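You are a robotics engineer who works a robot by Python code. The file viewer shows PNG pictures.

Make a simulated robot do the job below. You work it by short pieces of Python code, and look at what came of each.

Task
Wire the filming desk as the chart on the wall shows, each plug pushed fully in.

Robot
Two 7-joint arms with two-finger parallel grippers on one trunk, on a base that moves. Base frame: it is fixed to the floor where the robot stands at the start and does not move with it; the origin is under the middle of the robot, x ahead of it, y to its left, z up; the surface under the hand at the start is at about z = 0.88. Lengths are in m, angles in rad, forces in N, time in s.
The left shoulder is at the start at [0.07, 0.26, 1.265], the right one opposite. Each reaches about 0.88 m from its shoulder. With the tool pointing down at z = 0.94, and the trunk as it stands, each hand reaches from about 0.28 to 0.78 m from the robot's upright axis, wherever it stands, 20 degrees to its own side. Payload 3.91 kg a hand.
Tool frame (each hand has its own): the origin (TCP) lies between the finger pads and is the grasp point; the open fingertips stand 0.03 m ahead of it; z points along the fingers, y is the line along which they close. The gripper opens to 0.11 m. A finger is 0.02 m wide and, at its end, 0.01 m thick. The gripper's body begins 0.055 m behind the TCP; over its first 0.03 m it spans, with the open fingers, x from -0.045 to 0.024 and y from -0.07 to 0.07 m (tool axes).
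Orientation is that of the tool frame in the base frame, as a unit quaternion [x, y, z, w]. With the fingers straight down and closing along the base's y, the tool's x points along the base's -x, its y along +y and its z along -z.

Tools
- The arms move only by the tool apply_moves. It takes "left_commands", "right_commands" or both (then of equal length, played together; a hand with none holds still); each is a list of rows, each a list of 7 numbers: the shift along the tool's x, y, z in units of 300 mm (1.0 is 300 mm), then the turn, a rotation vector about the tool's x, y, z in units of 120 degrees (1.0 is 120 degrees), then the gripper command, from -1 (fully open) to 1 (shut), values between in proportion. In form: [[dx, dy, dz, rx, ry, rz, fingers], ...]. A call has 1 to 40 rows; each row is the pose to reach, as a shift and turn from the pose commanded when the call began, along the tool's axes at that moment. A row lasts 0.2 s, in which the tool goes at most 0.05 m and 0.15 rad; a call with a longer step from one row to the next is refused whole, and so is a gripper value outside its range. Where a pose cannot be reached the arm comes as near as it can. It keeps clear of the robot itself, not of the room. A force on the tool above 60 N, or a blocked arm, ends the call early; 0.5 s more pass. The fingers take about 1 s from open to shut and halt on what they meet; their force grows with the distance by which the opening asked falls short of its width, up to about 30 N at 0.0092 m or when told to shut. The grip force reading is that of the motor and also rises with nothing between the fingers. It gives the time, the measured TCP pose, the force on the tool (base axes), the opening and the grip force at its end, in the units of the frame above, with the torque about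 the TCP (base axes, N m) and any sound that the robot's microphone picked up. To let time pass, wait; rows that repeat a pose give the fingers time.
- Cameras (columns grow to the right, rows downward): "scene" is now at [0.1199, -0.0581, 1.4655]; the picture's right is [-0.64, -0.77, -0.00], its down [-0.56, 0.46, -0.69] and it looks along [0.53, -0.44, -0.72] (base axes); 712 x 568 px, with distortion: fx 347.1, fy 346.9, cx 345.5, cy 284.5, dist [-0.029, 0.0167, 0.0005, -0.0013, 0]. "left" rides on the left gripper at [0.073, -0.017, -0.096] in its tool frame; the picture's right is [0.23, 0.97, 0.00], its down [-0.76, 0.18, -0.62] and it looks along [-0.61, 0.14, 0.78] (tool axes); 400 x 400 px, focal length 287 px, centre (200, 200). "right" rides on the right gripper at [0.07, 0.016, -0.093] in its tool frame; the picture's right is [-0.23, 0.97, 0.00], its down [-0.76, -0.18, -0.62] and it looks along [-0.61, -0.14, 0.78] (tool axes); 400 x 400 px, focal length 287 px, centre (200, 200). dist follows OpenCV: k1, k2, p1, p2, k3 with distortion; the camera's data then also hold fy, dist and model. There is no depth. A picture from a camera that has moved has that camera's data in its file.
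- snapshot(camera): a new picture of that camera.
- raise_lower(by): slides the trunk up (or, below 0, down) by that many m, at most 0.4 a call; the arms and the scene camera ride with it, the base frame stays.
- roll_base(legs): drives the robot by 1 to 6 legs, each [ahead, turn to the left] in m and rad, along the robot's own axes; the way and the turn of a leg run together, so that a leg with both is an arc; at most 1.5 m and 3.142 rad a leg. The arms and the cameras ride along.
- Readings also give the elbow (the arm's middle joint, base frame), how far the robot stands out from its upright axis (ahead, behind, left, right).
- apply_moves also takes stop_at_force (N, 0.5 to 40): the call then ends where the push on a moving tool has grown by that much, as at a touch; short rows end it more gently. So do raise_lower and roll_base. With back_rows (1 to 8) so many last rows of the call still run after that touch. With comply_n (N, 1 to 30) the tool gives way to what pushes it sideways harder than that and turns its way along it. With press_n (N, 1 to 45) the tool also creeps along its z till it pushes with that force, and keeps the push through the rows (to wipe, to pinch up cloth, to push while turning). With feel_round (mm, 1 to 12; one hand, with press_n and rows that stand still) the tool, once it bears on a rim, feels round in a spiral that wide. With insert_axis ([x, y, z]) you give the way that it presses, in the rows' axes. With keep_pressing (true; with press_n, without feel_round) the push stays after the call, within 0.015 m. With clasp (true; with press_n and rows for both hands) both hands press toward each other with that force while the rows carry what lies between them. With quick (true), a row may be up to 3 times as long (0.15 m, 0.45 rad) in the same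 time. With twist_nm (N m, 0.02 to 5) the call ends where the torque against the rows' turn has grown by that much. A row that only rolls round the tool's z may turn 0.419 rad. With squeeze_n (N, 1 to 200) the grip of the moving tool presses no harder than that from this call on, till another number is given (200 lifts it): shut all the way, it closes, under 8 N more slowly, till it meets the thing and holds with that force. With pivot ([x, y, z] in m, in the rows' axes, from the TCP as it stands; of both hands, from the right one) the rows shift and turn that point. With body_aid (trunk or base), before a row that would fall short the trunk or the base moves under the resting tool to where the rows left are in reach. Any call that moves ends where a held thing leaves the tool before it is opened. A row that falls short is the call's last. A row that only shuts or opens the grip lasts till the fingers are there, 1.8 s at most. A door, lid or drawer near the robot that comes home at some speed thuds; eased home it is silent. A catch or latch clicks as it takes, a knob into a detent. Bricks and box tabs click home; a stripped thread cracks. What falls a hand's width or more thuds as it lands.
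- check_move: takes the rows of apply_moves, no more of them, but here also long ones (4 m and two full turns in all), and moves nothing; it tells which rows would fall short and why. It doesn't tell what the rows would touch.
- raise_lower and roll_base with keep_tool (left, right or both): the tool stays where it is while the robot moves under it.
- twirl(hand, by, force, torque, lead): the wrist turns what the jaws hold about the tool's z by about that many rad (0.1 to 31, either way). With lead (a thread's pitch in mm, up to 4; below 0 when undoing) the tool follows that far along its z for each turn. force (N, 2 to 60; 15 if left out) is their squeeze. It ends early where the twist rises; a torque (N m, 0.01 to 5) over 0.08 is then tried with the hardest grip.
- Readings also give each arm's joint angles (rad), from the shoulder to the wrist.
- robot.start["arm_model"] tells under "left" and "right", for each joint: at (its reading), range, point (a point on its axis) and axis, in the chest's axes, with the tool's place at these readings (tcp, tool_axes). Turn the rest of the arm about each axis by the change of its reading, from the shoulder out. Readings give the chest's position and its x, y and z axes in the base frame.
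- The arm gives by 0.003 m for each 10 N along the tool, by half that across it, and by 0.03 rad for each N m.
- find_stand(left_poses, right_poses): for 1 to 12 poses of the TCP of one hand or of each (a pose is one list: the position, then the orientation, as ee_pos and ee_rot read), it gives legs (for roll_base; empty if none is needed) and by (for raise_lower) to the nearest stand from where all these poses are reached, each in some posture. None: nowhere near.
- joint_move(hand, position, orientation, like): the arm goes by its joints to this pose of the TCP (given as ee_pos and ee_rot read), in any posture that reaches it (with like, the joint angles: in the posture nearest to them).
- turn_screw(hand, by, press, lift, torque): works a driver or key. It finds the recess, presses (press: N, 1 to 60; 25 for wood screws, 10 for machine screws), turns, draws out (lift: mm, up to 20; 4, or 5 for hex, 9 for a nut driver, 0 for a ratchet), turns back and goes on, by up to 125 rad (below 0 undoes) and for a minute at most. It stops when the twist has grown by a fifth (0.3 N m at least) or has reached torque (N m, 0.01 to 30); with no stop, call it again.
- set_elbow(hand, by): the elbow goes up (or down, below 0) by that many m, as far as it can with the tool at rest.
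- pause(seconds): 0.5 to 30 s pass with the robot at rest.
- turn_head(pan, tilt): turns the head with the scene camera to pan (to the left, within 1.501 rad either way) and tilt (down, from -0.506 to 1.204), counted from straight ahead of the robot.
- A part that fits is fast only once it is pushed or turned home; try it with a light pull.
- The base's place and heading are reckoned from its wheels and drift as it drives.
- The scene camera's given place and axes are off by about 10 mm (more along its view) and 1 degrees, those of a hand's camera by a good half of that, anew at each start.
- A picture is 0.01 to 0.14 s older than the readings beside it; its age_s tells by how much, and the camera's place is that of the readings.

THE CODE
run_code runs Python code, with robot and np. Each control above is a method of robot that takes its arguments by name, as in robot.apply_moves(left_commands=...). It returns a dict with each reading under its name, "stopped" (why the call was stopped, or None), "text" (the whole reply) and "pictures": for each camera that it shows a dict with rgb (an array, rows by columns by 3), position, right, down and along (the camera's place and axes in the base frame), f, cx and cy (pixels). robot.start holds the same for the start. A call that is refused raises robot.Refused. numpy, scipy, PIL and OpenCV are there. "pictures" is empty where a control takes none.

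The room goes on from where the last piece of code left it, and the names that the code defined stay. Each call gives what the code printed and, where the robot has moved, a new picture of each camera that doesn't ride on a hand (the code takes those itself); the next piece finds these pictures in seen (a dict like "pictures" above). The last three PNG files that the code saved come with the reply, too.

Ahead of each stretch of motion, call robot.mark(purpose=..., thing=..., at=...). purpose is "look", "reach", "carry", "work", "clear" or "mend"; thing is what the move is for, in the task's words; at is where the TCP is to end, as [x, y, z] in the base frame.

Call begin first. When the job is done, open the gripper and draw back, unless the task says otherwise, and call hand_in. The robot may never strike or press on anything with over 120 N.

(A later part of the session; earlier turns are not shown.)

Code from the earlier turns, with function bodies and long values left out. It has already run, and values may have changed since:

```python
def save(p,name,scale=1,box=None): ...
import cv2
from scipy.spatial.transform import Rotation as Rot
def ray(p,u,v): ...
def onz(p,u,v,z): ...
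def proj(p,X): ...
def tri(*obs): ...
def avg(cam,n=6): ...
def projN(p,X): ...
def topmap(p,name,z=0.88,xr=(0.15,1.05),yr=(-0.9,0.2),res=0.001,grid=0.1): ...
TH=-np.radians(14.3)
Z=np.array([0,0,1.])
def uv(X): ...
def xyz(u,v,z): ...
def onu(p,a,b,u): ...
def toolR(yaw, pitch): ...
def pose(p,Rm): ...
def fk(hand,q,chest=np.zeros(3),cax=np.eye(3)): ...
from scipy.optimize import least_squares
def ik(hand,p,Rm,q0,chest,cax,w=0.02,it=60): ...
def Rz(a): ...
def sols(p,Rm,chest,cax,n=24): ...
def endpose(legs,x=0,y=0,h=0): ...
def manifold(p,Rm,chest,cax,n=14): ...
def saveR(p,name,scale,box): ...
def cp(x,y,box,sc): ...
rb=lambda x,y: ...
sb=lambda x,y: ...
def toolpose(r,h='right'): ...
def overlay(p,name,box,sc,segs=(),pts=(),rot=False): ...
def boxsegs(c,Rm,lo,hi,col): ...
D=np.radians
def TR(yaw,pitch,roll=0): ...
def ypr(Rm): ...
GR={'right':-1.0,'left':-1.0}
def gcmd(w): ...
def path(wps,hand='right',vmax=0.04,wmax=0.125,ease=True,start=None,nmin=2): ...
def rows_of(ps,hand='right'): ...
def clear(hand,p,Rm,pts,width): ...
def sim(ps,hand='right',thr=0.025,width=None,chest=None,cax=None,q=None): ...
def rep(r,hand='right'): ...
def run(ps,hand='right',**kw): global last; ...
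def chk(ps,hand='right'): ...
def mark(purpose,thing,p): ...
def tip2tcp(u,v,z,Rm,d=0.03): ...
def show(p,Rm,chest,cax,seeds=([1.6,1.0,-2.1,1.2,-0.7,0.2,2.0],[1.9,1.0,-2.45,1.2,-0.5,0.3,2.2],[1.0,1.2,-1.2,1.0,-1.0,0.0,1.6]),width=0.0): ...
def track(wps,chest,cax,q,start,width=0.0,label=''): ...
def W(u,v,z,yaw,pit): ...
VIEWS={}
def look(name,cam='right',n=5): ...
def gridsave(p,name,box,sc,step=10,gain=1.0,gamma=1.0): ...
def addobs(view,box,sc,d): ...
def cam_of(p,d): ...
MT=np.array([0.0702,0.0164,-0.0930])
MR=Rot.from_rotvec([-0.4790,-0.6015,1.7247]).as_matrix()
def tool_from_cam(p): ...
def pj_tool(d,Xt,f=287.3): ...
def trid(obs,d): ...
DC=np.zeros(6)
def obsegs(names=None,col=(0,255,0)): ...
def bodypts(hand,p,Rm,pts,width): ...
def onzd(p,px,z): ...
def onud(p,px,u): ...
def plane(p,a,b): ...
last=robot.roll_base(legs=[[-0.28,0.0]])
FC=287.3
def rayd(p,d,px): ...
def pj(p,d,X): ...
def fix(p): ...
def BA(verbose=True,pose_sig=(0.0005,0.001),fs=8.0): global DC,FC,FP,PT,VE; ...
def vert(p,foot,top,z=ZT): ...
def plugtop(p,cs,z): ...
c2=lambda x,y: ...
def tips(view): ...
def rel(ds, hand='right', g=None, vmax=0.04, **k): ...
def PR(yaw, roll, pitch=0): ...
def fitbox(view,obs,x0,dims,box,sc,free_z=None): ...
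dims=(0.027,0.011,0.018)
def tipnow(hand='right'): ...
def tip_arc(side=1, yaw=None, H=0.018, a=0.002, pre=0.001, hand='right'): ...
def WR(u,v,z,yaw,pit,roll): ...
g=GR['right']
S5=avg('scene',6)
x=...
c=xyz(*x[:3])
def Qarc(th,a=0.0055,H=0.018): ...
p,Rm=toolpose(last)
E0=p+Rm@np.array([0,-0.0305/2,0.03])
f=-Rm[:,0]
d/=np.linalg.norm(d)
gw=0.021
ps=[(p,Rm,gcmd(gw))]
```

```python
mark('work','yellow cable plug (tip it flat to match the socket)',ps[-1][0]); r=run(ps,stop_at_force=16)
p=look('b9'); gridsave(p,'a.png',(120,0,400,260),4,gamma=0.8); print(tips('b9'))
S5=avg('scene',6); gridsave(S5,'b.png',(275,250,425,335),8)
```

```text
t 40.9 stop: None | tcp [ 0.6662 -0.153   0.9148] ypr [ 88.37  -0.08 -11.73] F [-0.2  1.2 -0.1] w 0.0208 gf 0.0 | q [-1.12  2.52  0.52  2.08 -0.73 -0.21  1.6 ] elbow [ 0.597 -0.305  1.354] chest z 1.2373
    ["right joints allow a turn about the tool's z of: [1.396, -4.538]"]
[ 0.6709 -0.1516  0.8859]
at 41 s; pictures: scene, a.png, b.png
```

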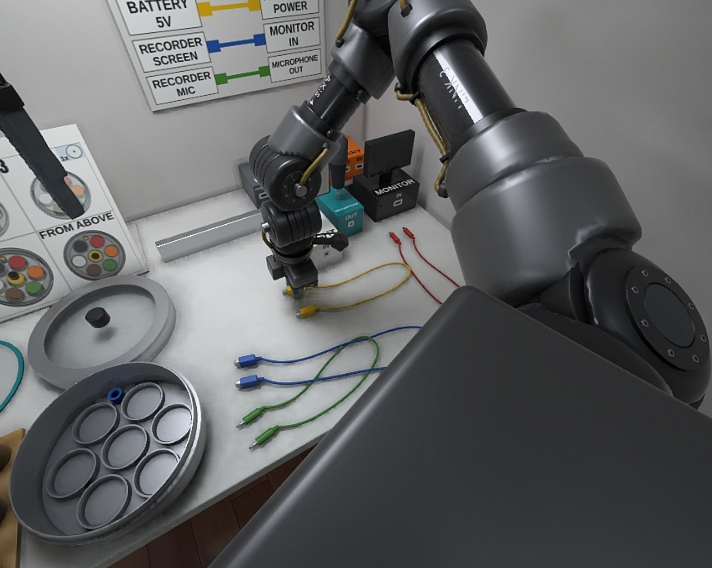

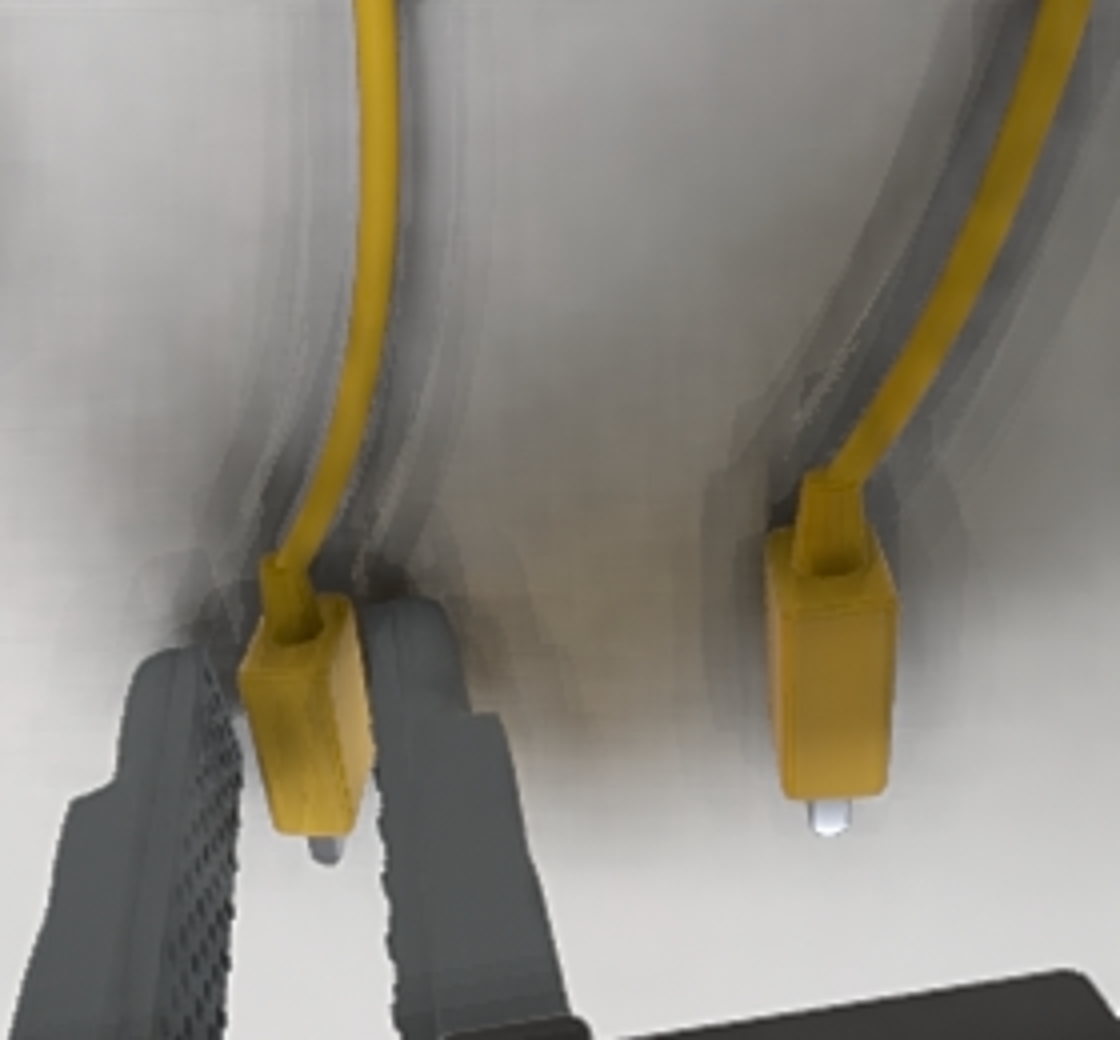

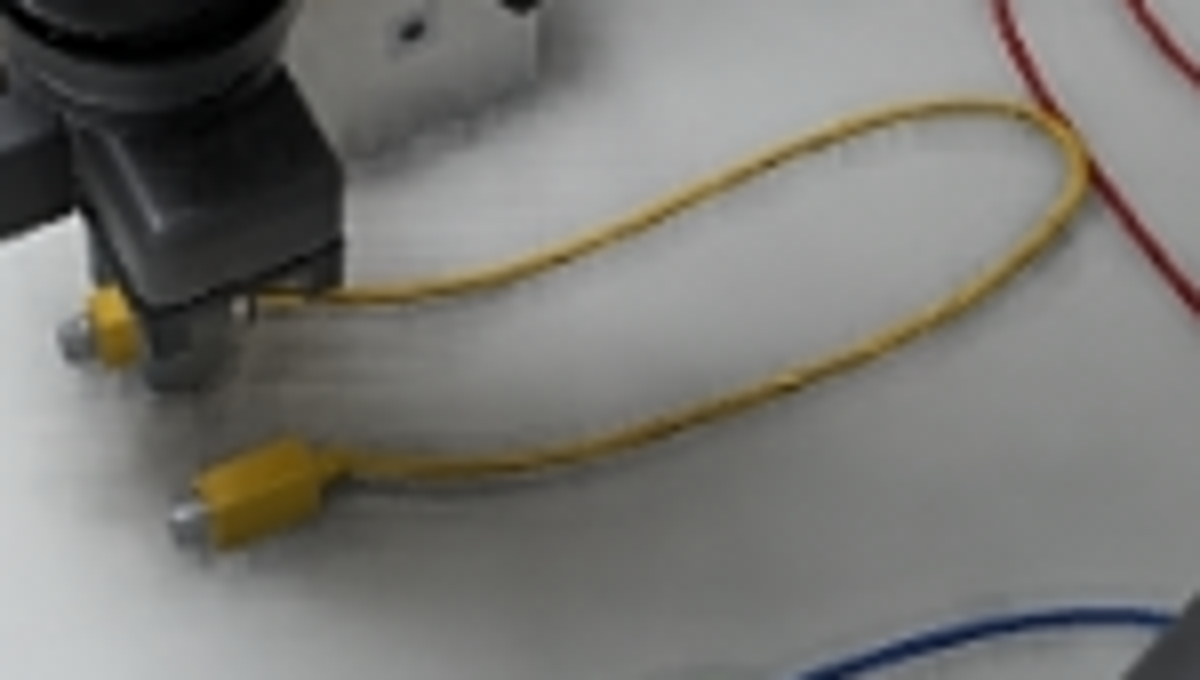

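```python
x=fitbox('b9',[((-1,-1,1),(241,672)),((-1,1,1),(322,668)),((1,1,1),(353,833)),((1,-1,1),(276,833)),((-1,1,-1),(350,595))],[0.67,-0.15,0.890,88,0],dims,(120,0),4)
c0=np.array(last['chest position']); ax=np.array(last['chest axes'][0])
for dz in (0,-0.04,-0.08,0.05):
  for bk in (0,0.06):
    ps=path([WR(0.665,-0.15,0.90,88,0,-30),WR(0.675,-0.15,0.891,88,0,-30)]); print(dz,bk,end=' '); sim(ps,width=0.021,chest=c0+Z*dz-ax*bk)
```

```text
[ 0.6695 -0.1488  0.8895 83.317   0.4121] [-0.7 -0.1  0.5  0.6  0.1  0.1  0.1 -0.3 -0.1 -0.4 -0.3]
0 0 sim rows 4 err 0.0141 q [-1.13  2.55  0.47  2.26 -0.75 -0.68  1.75] elbow [ 0.601 -0.298  1.349] {'fing-table': (0.002, 3)}
0 0.06 sim rows 4 err 0.0200 q [-1.13  2.55  0.51  2.08 -0.7  -0.53  1.61] elbow [ 0.544 -0.316  1.35 ] {'fing-table': (0.002, 3)}
-0.04 0 sim rows 4 err 0.0003 q [-1.1   2.53  0.61  2.31 -0.97 -0.63  1.88] elbow [ 0.596 -0.3    1.319] {'fing-table': (0.002, 3)}
-0.04 0.06 sim rows 4 err 0.0002 q [-1.12  2.54  0.64  2.1  -0.89 -0.5   1.7 ] elbow [ 0.542 -0.314  1.316] {'fing-table': (0.002, 3)}
-0.08 0 sim rows 4 err 0.0003 q [-0.97  2.54  0.6   2.36 -0.98 -0.53  1.9 ] elbow [ 0.579 -0.305  1.317] {'fing-table': (0.002, 3)}
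-0.08 0.06 sim rows 4 err 0.0002 q [-1.01  2.54  0.64  2.13 -0.92 -0.41  1.72] elbow [ 0.528 -0.319  1.309] {'fing-table': (0.002, 3)}
0.05 0 sim rows 4 err 0.0457 q [-1.13  2.55  0.3   2.21 -0.47 -0.68  1.57] elbow [ 0.6   -0.302  1.396] {'fing-table': (0.002, 3)}
0.05 0.06 sim rows 4 err 0.0537 q [-1.13  2.55  0.36  2.06 -0.48 -0.53  1.51] elbow [ 0.543 -0.319  1.397] {'fing-table': (0.002, 3)}
at 41 s; pictures: none, as the robot has not moved
```

```python
def edge_pose(E,yaw,roll,gw,side=1,pit=0):
    Rn=TR(yaw,pit,roll); return (E-Rn@np.array([0,-side*gw/2,0.03]),Rn,gcmd(gw))
def fd(yaw): 
    a=TH+D(yaw); return np.array([np.cos(a),np.sin(a),0]),np.array([np.sin(a),-np.cos(a),0])   # forward, right
yw=83.5; f,d=fd(yw); C0=xyz(0.6695,-0.1488,0.899)
E=C0+0.0005*d-0.0025*f+Z*0.003
ps=rel([(-0.003,0,0.018)],vmax=0.02); mark('mend','yellow cable plug (tip it flat to match the socket)',edge_pose(E,yw,-30,0.021)[0]); run(ps)
last=robot.raise_lower(by=-0.07,keep_tool='right'); rep(last)
ps=path([edge_pose(E+Z*0.006+d*0.002,yw,-26,0.021),edge_pose(E,yw,-30,0.021)],wmax=0.11); sim(ps); run(ps)
p=look('b10'); gridsave(p,'a.png',(130,100,290,240),7,gamma=0.8); print(tips('b10'))
```

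```text
t 41.6 stop: None | tcp [ 0.6614 -0.1538  0.933 ] ypr [ 88.37  -0.08 -11.73] F [-0.1  0.3  1.4] w 0.0208 gf 0.0 | q [-1.06  2.52  0.52  2.11 -0.76 -0.19  1.62] elbow [ 0.592 -0.309  1.367] chest z 1.2373
    ["right joints allow a turn about the tool's z of: [1.396, -4.538]"]
t 43.3 stop: None | tcp [ 0.6626 -0.1531  0.9336] ypr [ 88.37  -0.1  -11.57] F [-1.1 -0.4  0. ] w 0.0208 gf 0.0 | q [-0.88  2.5   0.54  2.16 -0.84 -0.04  1.64] elbow [ 0.563 -0.324  1.347] chest z 1.1701
sim rows 5 err 0.0002 q [-1.06  2.55  0.72  2.4  -1.16 -0.54  2.11] elbow [ 0.593 -0.295  1.308] {'fing-table': (0.007, 4)}
t 44.6 stop: None | tcp [ 0.646  -0.1486  0.9219] ypr [ 83.54   0.32 -30.36] F [0.2 0.  0.4] w 0.0208 gf 0.1 | q [-1.03  2.56  0.69  2.4  -1.13 -0.55  2.1 ] elbow [ 0.589 -0.289  1.314] chest z 1.1656
    ["right joints allow a turn about the tool's z of: [0.873, -5.061]"]
[ 0.6609 -0.1507  0.8961]
at 45 s; pictures: scene, a.png
```

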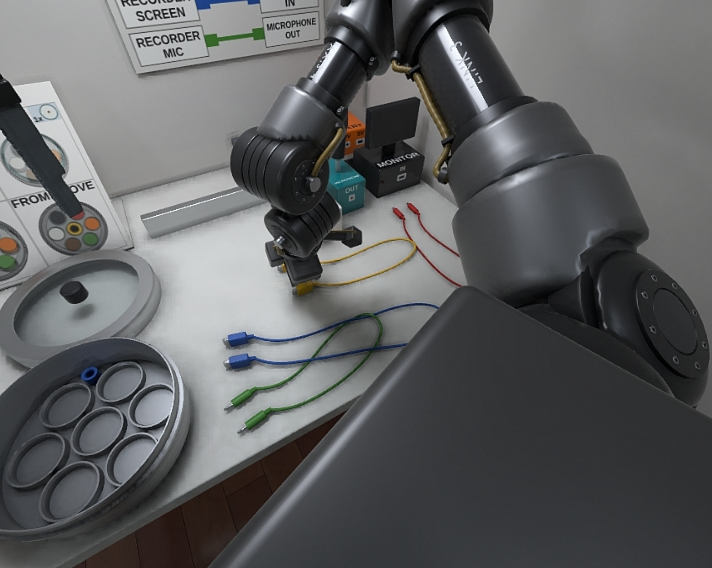

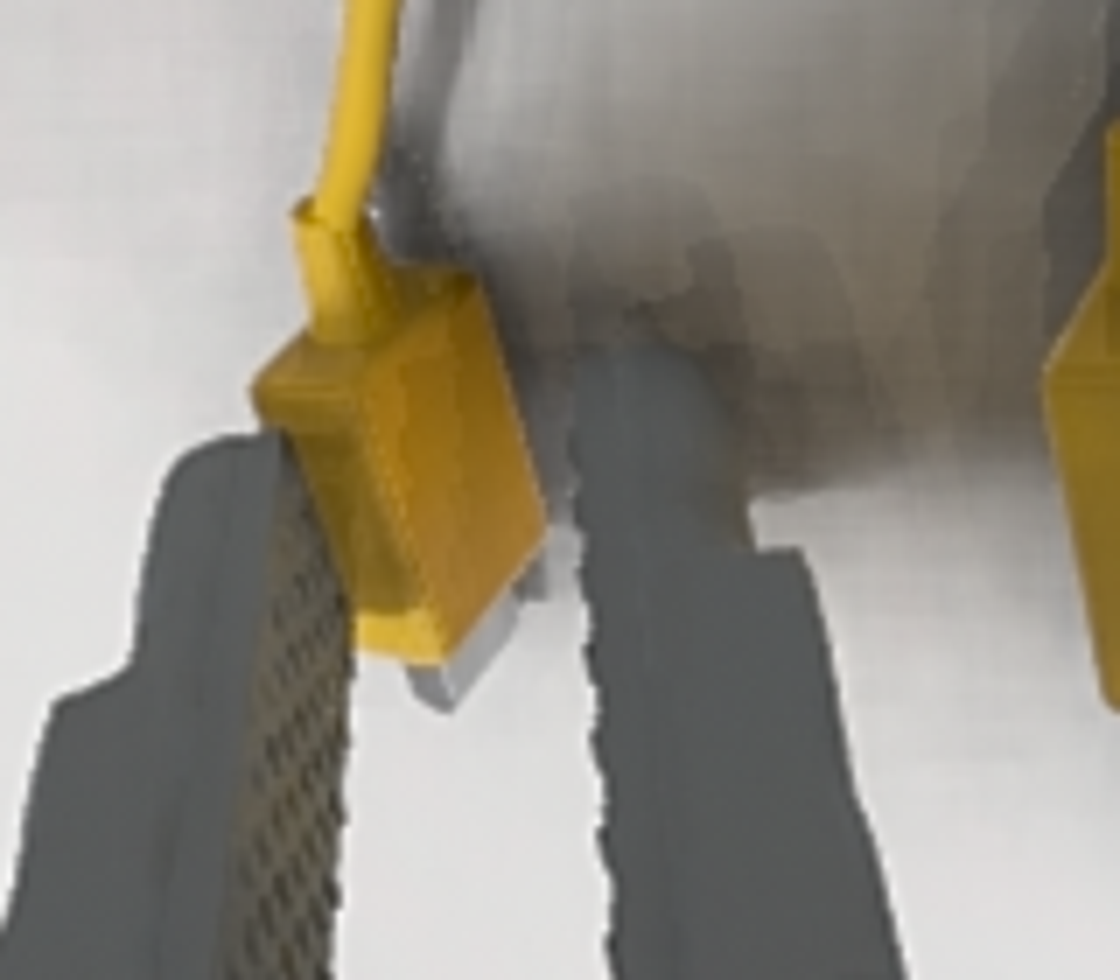

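```python
x=fitbox('b10',[((-1,-1,1),(249,390)),((-1,1,1),(358,402)),((1,1,1),(440,668)),((1,1,-1),(548,528)),((-1,1,-1),(478,272))],[0.67,-0.15,0.890,84,0],dims,(130,100),7)
def edge_now(view,side=1):
    t,Rt=tool_from_cam(VIEWS[view]); return t+Rt@np.array([0,-side*VIEWS[view]['width']/2,0.03])
f,d=fd(x[3]); e=edge_now('b10')-xyz(*x[:3]); print('edge rel. plug centre: right %.4f fwd %.4f z %.4f'%(e@d,e@f,edge_now('b10')[2]))
```

```text
[ 0.6713 -0.149   0.8893 82.7605  0.708 ] [-0.3 -0.9  0.2 -0.7  0.6 -0.2 -0.4  1.7 -0.2  0.4 -0.3]
edge rel. plug centre: right -0.0012 fwd -0.0029 z 0.9014
at 45 s; pictures: none, as the robot has not moved
```

```python
def roll_rows(yaw,d0,z0,ths=(0,10,20,29,38,47),a=0.005,H=0.018,pre=0.002):
    p,Rm=toolpose(last); f,d=fd(yaw); ps=[(p+d*d0+Z*(z0*0.7),Rm,GR['right'])]
    for th in ths:
        dq=Qarc(th,a,H)-Qarc(0,a,H); ps.append((p+d*(d0+dq[0])+Z*(z0+dq[1]-pre),Rm,GR['right']))
    return ps
ps=roll_rows(83,0.0015,-0.0024); sim(ps); 
mark('work','yellow cable plug (tip it flat to match the socket)',ps[-1][0]); r=run(ps,stop_at_force=18)
p=look('b11'); gridsave(p,'a.png',(130,100,290,240),7,gamma=0.8); print(tips('b11'))
```

```text
sim rows 7 err 0.0001 q [-1.07  2.51  0.73  2.34 -1.14 -0.54  2.02] elbow [ 0.592 -0.308  1.297] {'fing-table': (0.0, 6)}
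t 46.6 stop: None | tcp [ 0.6613 -0.1497  0.9159] ypr [ 83.6    0.07 -30.48] F [0.1 0.7 3.6] w 0.0208 gf 0.3 | q [-1.05  2.53  0.69  2.34 -1.1  -0.54  2.02] elbow [ 0.59  -0.301  1.307] chest z 1.1645
    ["right joints allow a turn about the tool's z of: [0.873, -4.887]"]
[ 0.6759 -0.1504  0.8899]
at 47 s; pictures: scene, a.png
```

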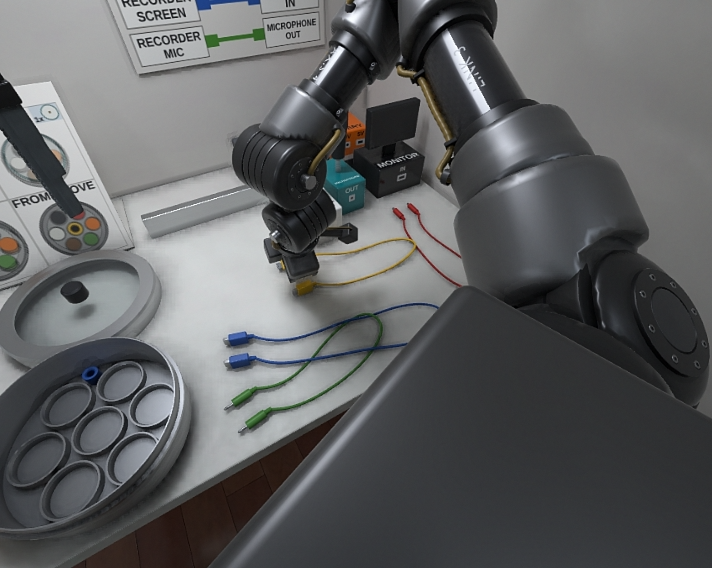

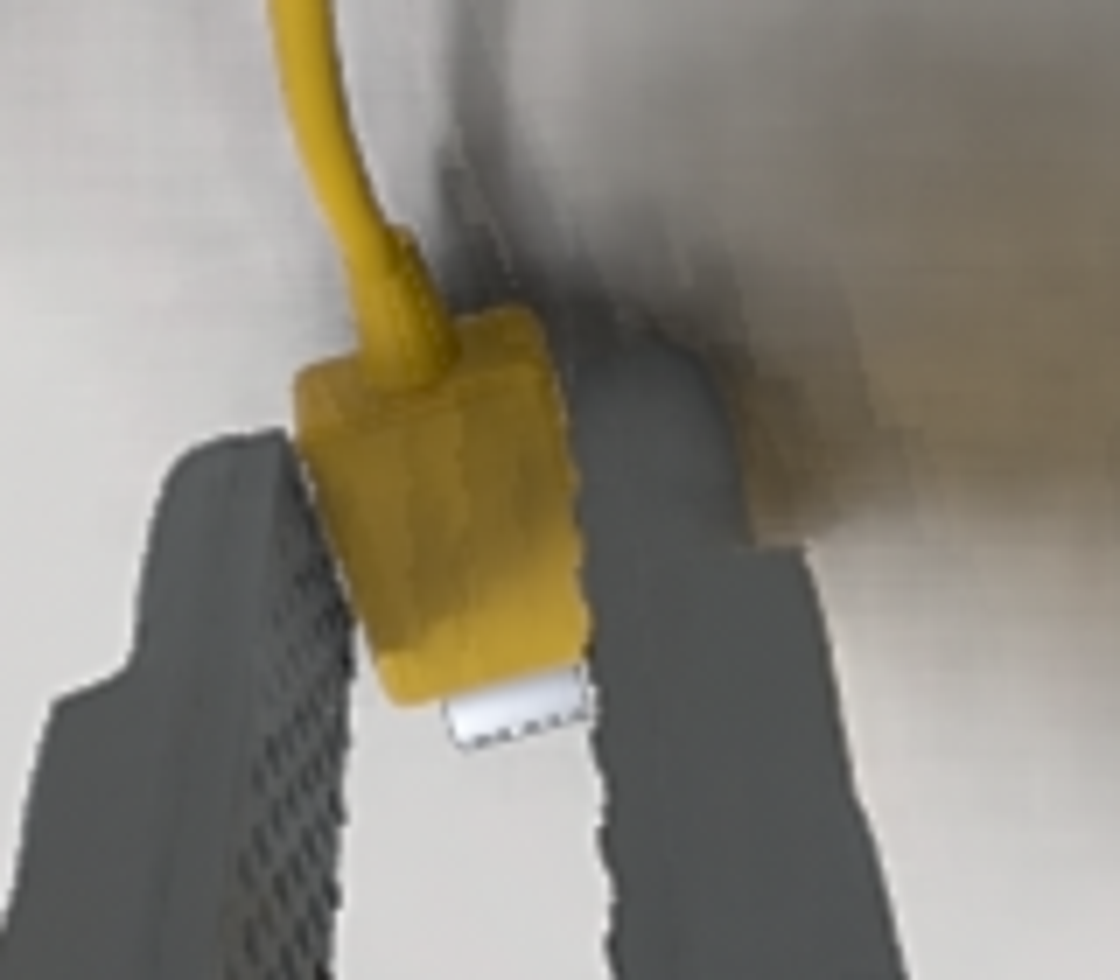

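```python
p,Rm=toolpose(last)
mark('work','yellow cable plug (grip)',p); r=run([(p,Rm,1.0)],squeeze_n=5)
p=look('b12'); gridsave(p,'a.png',(155,120,235,215),11,gamma=0.7); print(tips('b12'))
```

```text
t 47.3 stop: None | tcp [ 0.6611 -0.1498  0.9158] ypr [ 83.6    0.07 -30.48] F [-0.2 -0.3  3.9] w 0.0201 gf 4.7 | q [-1.05  2.53  0.69  2.35 -1.1  -0.54  2.02] elbow [ 0.59  -0.301  1.307] chest z 1.1645
    ['left_mean force: [0.12, -0.2, -0.32]', 'right_mean force: [-0.16, -0.07, 3.36]', "right joints allow a turn about the tool's z of: [0.873, -4.887]"]
[ 0.6756 -0.1504  0.8898]
at 47 s; pictures: scene, a.png
```

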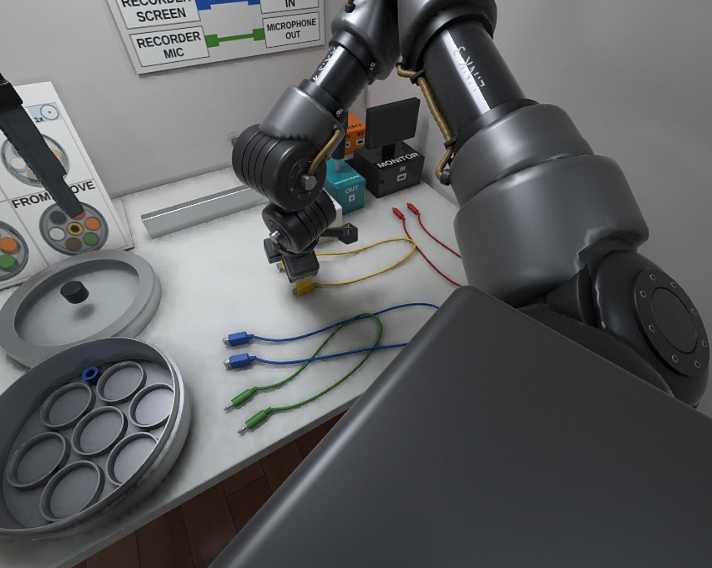

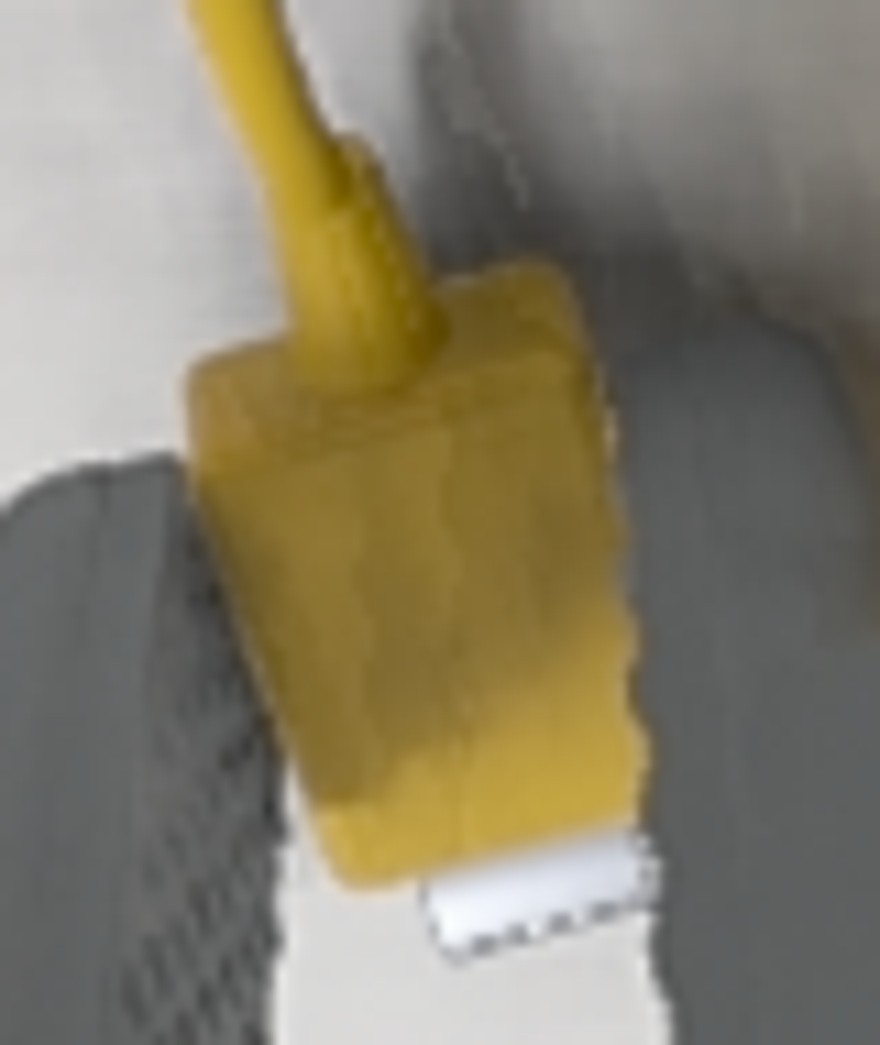

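```python
def PT_R(yaw,roll,pitch): # plug axes in the tool frame: x forward(-xt), y left(+yt), z up(-zt)
    return np.diag([-1.,1,-1])@Rot.from_euler('ZYX',[yaw,-pitch,roll],degrees=True).as_matrix()
def fithand(obs,box,sc,x0=(-0.003,0,0.028,0,0,0),sig=(1,0.0007,0.005,2,15,8),verbose=True):
    x0=np.array(x0,float)
    def res(x):
        Rm=PT_R(*x[3:]); return np.concatenate([(pj_tool(DC,x[:3]+Rm@np.array(s),FC)-(np.array(box)+np.array(px)/sc))/0.5 for s,px in obs]+[(x-x0)/np.array(sig)])
    so=least_squares(res,x0,x_scale=[1e-3,1e-3,1e-3,1,1,1]); sd=np.sqrt(np.diag(np.linalg.inv(so.jac.T@so.jac)))
    if verbose: print('x',so.x,'sd',sd,'res',np.round(so.fun[:-6]*0.5,1))
    return so.x
def corner(s,dm): return np.array(s)*np.array(dm)/2
for dm in ((0.027,0.018,0.011),(0.027,0.019,0.011),(0.028,0.0185,0.0115)):
    x=fithand([(corner((-1,-1,1),dm),(198,490)),(corner((-1,1,1),dm),(590,365)),(corner((1,-1,1),dm),(340,895)),(corner((-1,-1,-1),dm),(182,365)),(corner((-1,1,-1),dm),(560,252))],(155,120),11)
```

```text
x [ 0.0007  0.0001  0.0267 -1.3131 -7.2881 -4.6578] sd [0.0007 0.0003 0.0011 0.6402 1.1676 1.0592] res [ 0.4 -0.6 -0.1  1.1  0.8  0.7  0.1 -1.2 -1.1 -0. ]
x [-0.0013 -0.0003  0.0299 -0.5593 -7.1039 -3.6782] sd [0.0007 0.0003 0.0011 0.6481 1.1926 1.0941] res [-0.1 -0.5  0.3  0.7  0.6  0.3 -0.2 -0.5 -0.5  0.1]
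x [-0.0018 -0.0005  0.0305 -1.3064 -7.0806 -4.8331] sd [0.0007 0.0003 0.0012 0.6347 1.1522 1.0443] res [ 0.4 -0.6 -0.1  1.2  0.9  0.9  0.1 -1.4 -1.1 -0.2]
at 47 s; pictures: none, as the robot has not moved
```

```python
p,Rm=toolpose(last); tp=uv(p+0.03*Rm[:,2]); yw=ypr(Rm)[0]
ps=path([WR(tp[0]+0.002,tp[1],0.8935,yw,0,-20),WR(tp[0]+0.005,tp[1],0.891,yw,0,0)],wmax=0.12); sim(ps,width=0.02)
mark('work','yellow cable plug (seat it flat in the fingers)',ps[-1][0]); run(ps,squeeze_n=3)
ps=rel([(0,0,-0.015)],vmax=0.003,ease=False); run(ps,stop_at_force=14)
p=look('b13'); gridsave(p,'a.png',(155,120,235,215),11,gamma=0.7); print(tips('b13'))
```

```text
sim rows 6 err 0.0001 q [-1.03  2.43  0.74  1.93 -1.01  0.23  1.54] elbow [ 0.579 -0.336  1.299] {'body-lightpanel': (0.022, 5), 'fing-table': (0.004, 0)}
t 49.0 stop: None | tcp [ 0.6809 -0.1526  0.9217] ypr [83.62  0.32  0.06] F [-0.2 -0.  -0.2] w 0.0201 gf 4.6 | q [-1.04  2.42  0.75  1.93 -1.02  0.22  1.54] elbow [ 0.58  -0.341  1.298] chest z 1.1646
    ["right joints allow a turn about the tool's z of: [1.396, -4.538]"]
t 50.6 stop: None | tcp [ 0.6815 -0.1521  0.9105] ypr [83.78  0.25 -0.04] F [ 1.3 -0.2  9.4] w 0.0195 gf 3.7 | q [-1.07  2.43  0.75  1.92 -1.    0.2   1.54] elbow [ 0.582 -0.333  1.291] chest z 1.1654
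    ["right joints allow a turn about the tool's z of: [1.396, -4.538]"]
[ 0.6809 -0.1536  0.8798]
at 51 s; pictures: scene, a.png
```

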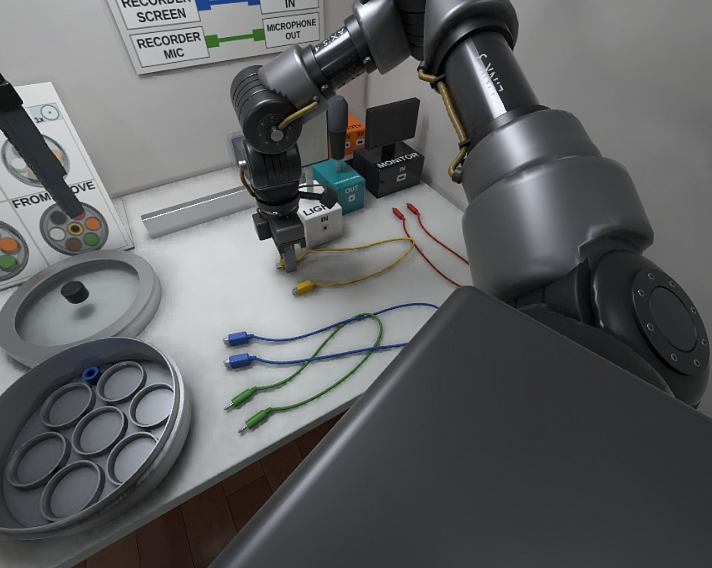

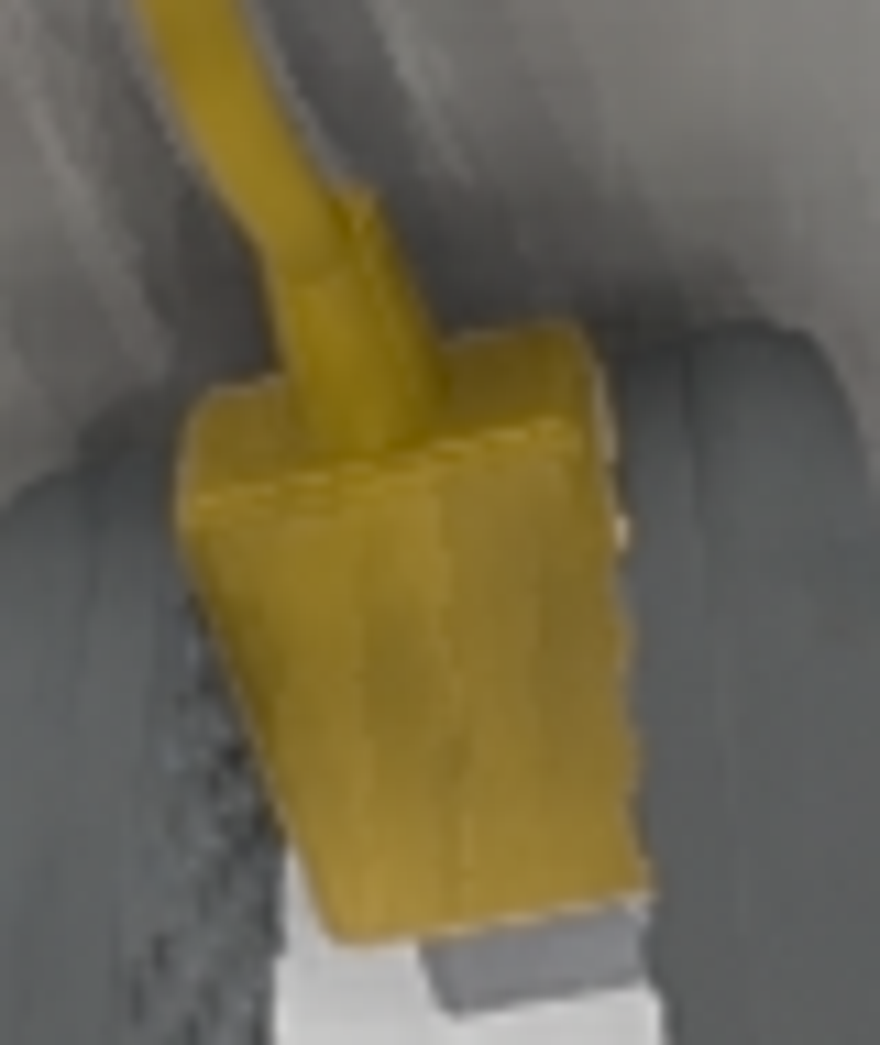

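```python
p,Rm=toolpose(last)
mark('work','yellow cable plug (grip)',p); r=run([(p+Z*0.002,Rm,1.0),(p+Z*0.002,Rm,1.0),(p+Z*0.002,Rm,1.0)],squeeze_n=200)
mark('carry','yellow cable plug to RECORDER POWER',tip2tcp(0.85,-0.06,0.96,TR(30,0)))
last=robot.raise_lower(by=0.06); rep(last)
p=look('b14'); gridsave(p,'a.png',(155,120,235,215),11,gamma=0.7)
ps=path([W(0.67,-0.125,0.96,30,0)]); sim(ps,width=0.02); run(ps)
p=look('b15'); gridsave(p,'b.png',(0,0,400,400),2.5)
```

```text
t 51.2 stop: None | tcp [ 0.6811 -0.1521  0.9105] ypr [83.78  0.09 -0.07] F [-0.4 -0.   5.1] w 0.0189 gf 27.9 | q [-1.06  2.43  0.75  1.92 -1.    0.2   1.54] elbow [ 0.585 -0.338  1.292] chest z 1.1652
    ['left_mean force: [0.07, 0.12, 0.51]', 'right_mean force: [-0.56, -0.26, 4.75]', "right joints allow a turn about the tool's z of: [1.396, -4.538]"]
t 52.6 stop: None | tcp [ 0.6822 -0.1526  0.969 ] ypr [83.78  0.07  0.09] F [-0.1 -0.  -0.6] w 0.0189 gf 28.0 | q [-1.07  2.43  0.75  1.92 -1.    0.19  1.54] elbow [ 0.583 -0.336  1.349] chest z 1.2282
sim rows 9 err 0.0003 q [-1.08  2.45  0.87  1.95 -1.09  0.21  2.55] elbow [ 0.587 -0.326  1.354] {'body-lightpanel': (0.021, 0)}
t 54.9 stop: None | tcp [ 0.6702 -0.1234  0.9894] ypr [29.93  0.23 -0.03] F [-0.8  0.3  0. ] w 0.0189 gf 27.6 | q [-1.07  2.46  0.86  1.96 -1.08  0.21  2.56] elbow [ 0.585 -0.324  1.354] chest z 1.2257
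    ["right joints allow a turn about the tool's z of: [0.349, -5.585]"]
at 55 s; pictures: scene, a.png, b.png
```

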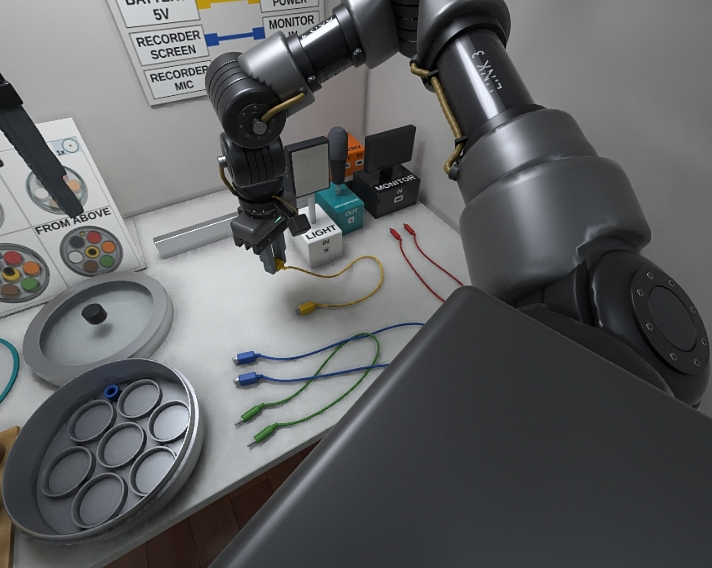

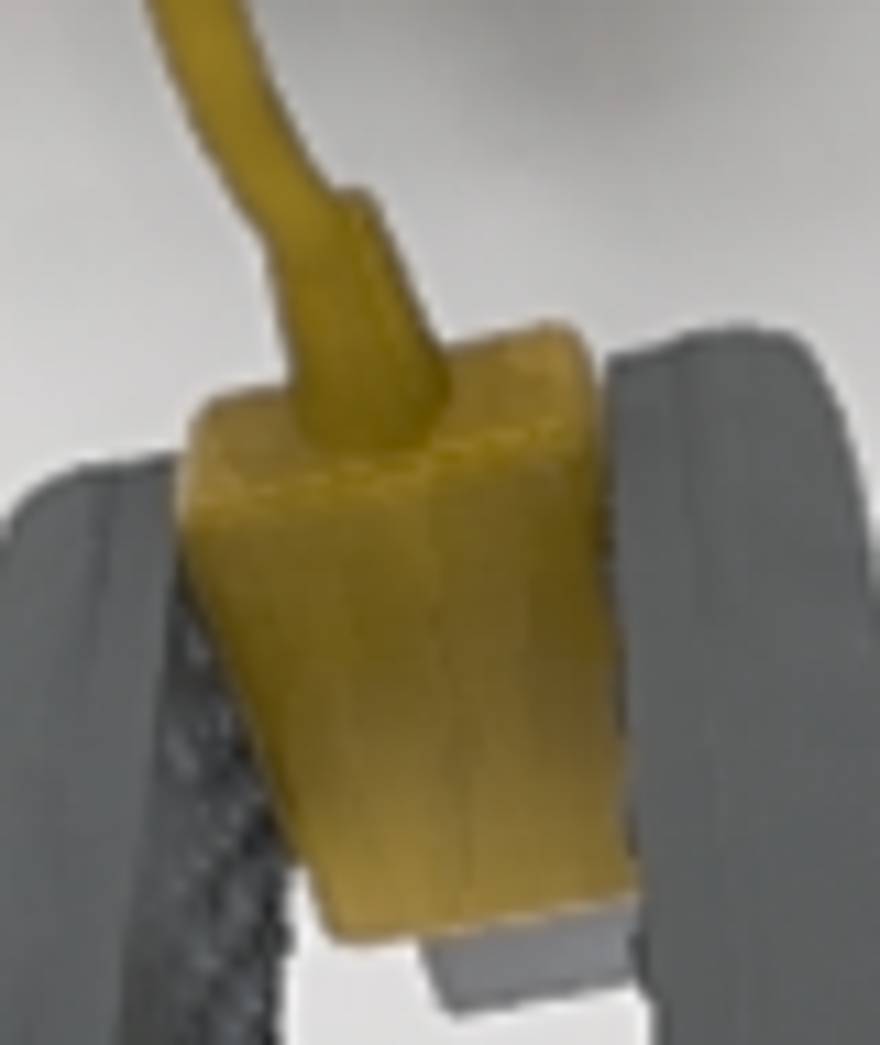

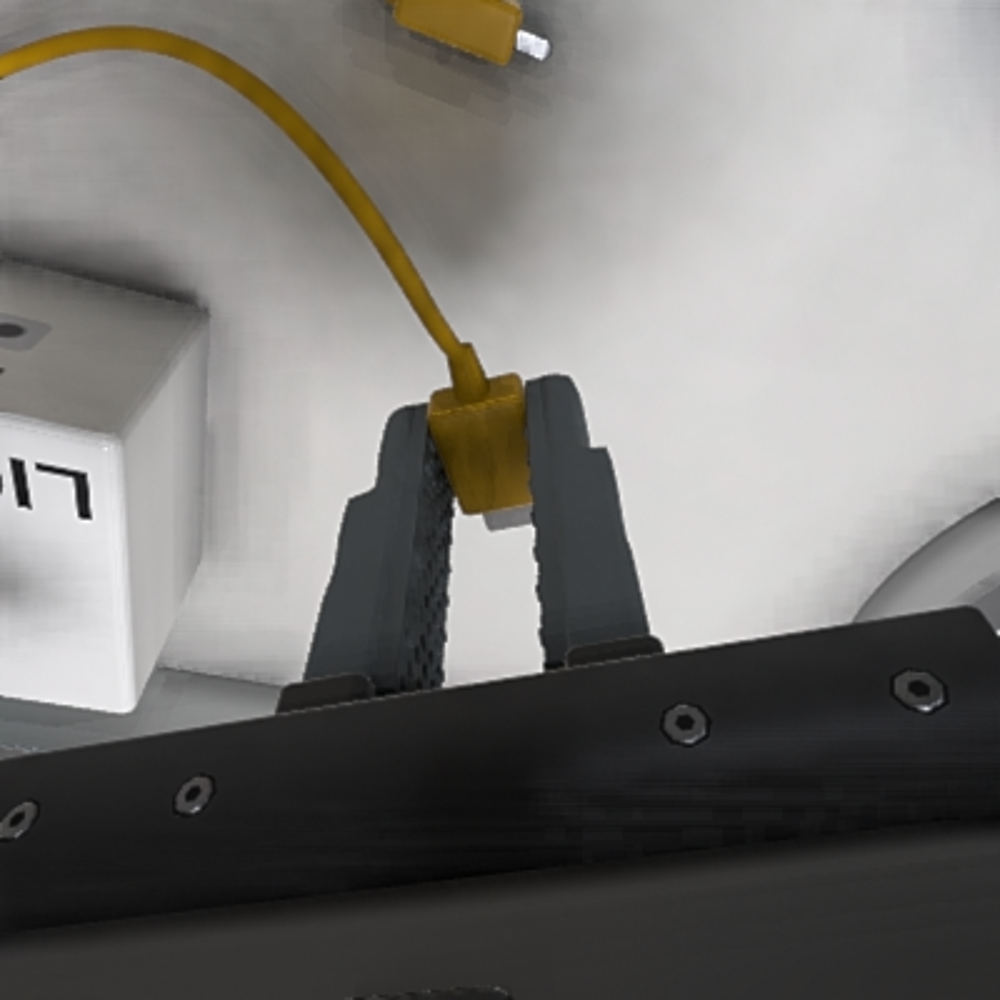

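```python
DY=(0.027,0.0192,0.011)
xh=fithand([(corner((-1,-1,1),DY),(172,515)),(corner((-1,1,1),DY),(603,440)),(corner((1,-1,1),DY),(332,950)),(corner((-1,-1,-1),DY),(195,400)),(corner((-1,1,-1),DY),(578,315))],(155,120),11,x0=(-0.002,0,0.0245,0,0,0),sig=(1,0.0005,0.0007,1,3,3))
def tool_onz(px,zt):
    o=MT+MR@DC[:3]; Rc=MR@cv2.Rodrigues(DC[3:])[0]; v=Rc@np.array([(px[0]-200)/FC,(px[1]-200)/FC,1]); return o+v*(zt-o[2])/v[2]
print('blade corner',tool_onz((155+455/11,120+1022/11),0.023),'boot',tool_onz((155+320/11,120+195/11),0.0245))
mark('carry','yellow cable plug to RECORDER POWER',tip2tcp(0.94,-0.2075,0.96,TR(0,0)))
last=robot.roll_base(legs=[[0.22,0.0]]); rep(last); print(last['robot x, y, heading'])
p=look('c1'); gridsave(p,'a.png',(0,0,400,400),2.5)
```

```text
x [-0.0013  0.      0.0247 -0.7619  0.0779 -1.0728] sd [0.0004 0.0002 0.0006 0.5178 1.0146 0.9888] res [ 0.6  0.6 -0.9 -0.3 -0.1  0.5 -0.2 -0.5  0.5 -0.2]
blade corner [-0.0238 -0.0056  0.023 ] boot [0.0236 0.0002 0.0245]
t 57.2 stop: None | tcp [ 0.8782 -0.0523  0.9906] ypr [30.17  0.    0.  ] F [-1.1  0.1 -0.5] w 0.0189 gf 28.3 | q [-1.07  2.46  0.86  1.95 -1.08  0.22  2.55] elbow [ 0.796 -0.253  1.354] chest z 1.2256
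[0.3234, 0.0123, 0.071]
at 58 s; pictures: scene, a.png
```

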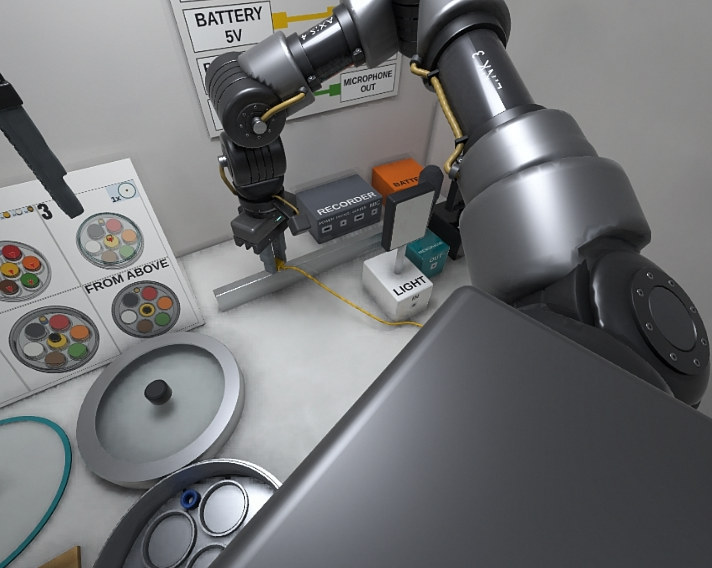

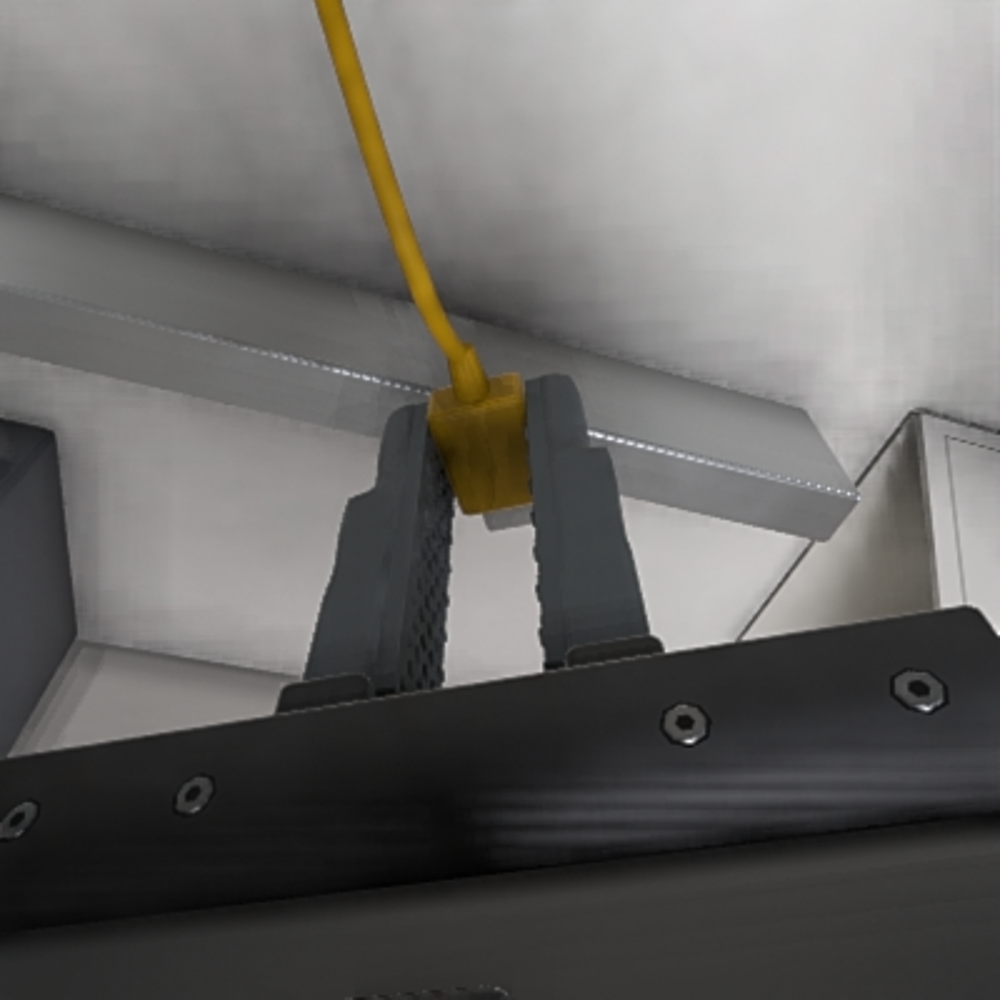

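```python
ps=path([W(0.937,-0.165,0.945,0,0)]); sim(ps,width=0.02); run(ps)
p=look('c2'); gridsave(p,'a.png',(0,90,280,290),4.5,gamma=0.7)
for n in ('pow0','pho0','scr0','rflb0'): print(n,(pj(p,DC,PT[n])-np.array([0,90]))*4.5)
```

```text
sim rows 6 err 0.0002 q [-1.08  2.27  0.77  1.7  -1.12  0.25  2.66] elbow [ 0.774 -0.316  1.329] {'fing-rail': (0.021, 3)}
t 59.2 stop: None | tcp [ 0.9391 -0.1651  0.975 ] ypr [-0.06 -0.14  0.21] F [-0.1  0.6 -0.6] w 0.0189 gf 27.9 | q [-1.07  2.28  0.75  1.7  -1.1   0.26  2.66] elbow [ 0.775 -0.316  1.334] chest z 1.2251
    ["right joints allow a turn about the tool's z of: [0.349, -5.76]"]
pow0 [665.828  509.3093]
pho0 [420.8697 556.229 ]
scr0 [187.9304 603.6917]
rflb0 [810.6464 354.3391]
at 59 s; pictures: scene, a.png
```

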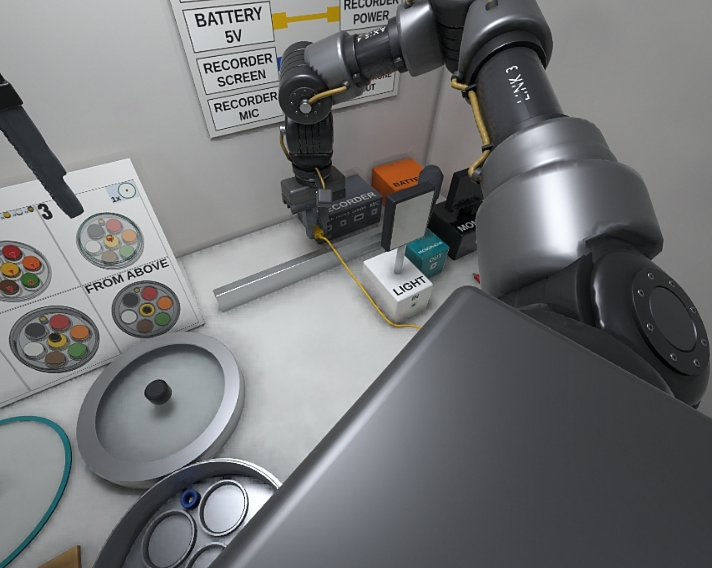

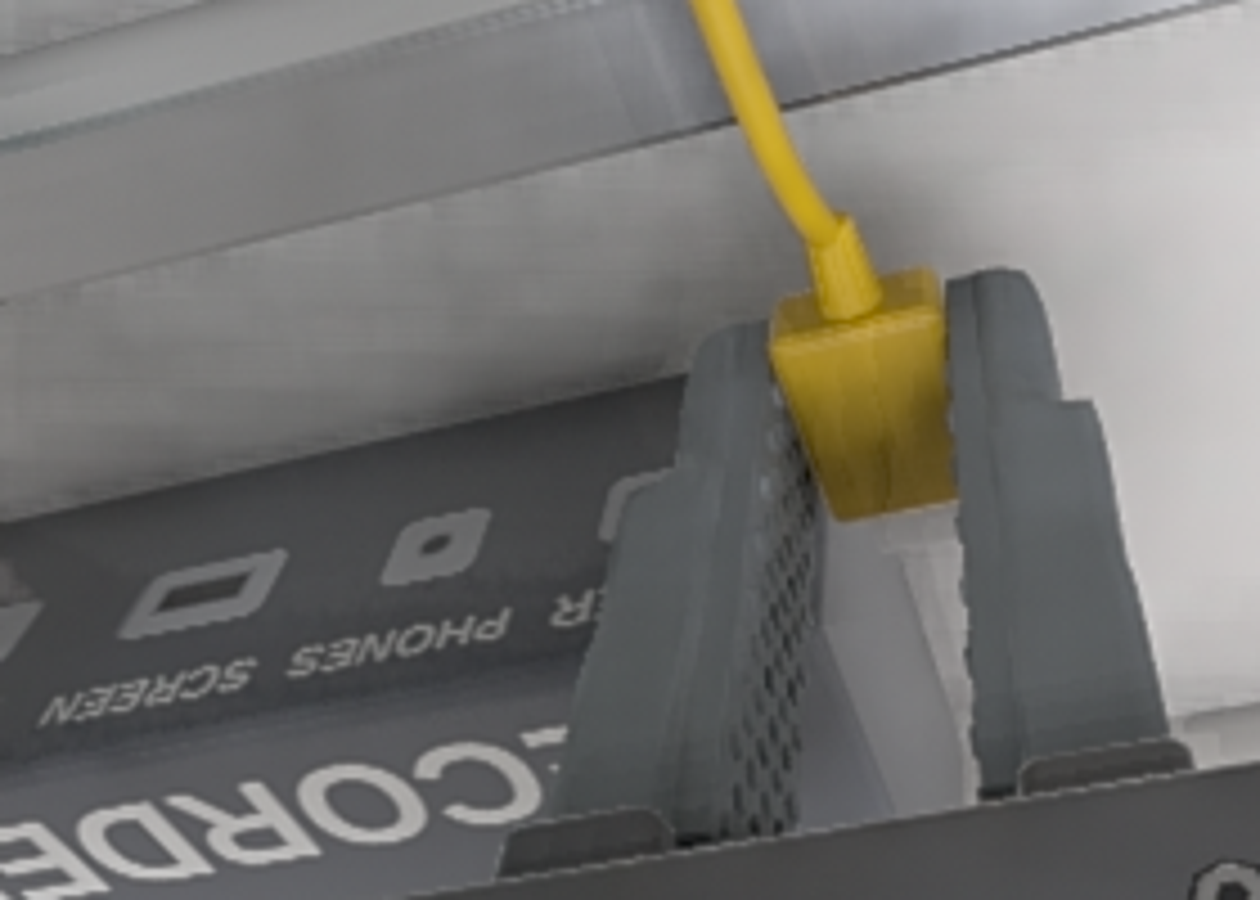

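```python
ZT=0.8803
v=VIEWS['c2']; c=lambda x,y:(x/4.5,90+y/4.5)
for z in (0.918,0.9195,0.921): print(z,uv(onzd(v,c(436,546),z)),uv(onzd(v,c(204,593),z)))
print(uv(onzd(v,c(0,522),ZT)),uv(onzd(v,c(686,373),ZT)))
print('rail',uv(onzd(v,c(800,105),0.928)),uv(onzd(v,c(1200,8),0.928)),uv(onzd(v,c(300,235),0.928)))
print(tips('c2'))
```

```text
0.918 [ 0.9714 -0.2475  0.918 ] [ 0.9713 -0.2895  0.918 ]
0.9195 [ 0.9703 -0.2465  0.9195] [ 0.9702 -0.2882  0.9195]
0.921 [ 0.9692 -0.2456  0.921 ] [ 0.9691 -0.2868  0.921 ]
[ 0.9719 -0.3518  0.8803] [ 0.9721 -0.2094  0.8803]
rail [ 0.9109 -0.1674  0.928 ] [ 0.911  -0.1198  0.928 ] [ 0.9118 -0.2338  0.928 ]
[ 0.9387 -0.1647  0.9444]
at 59 s; pictures: none, as the robot has not moved
```

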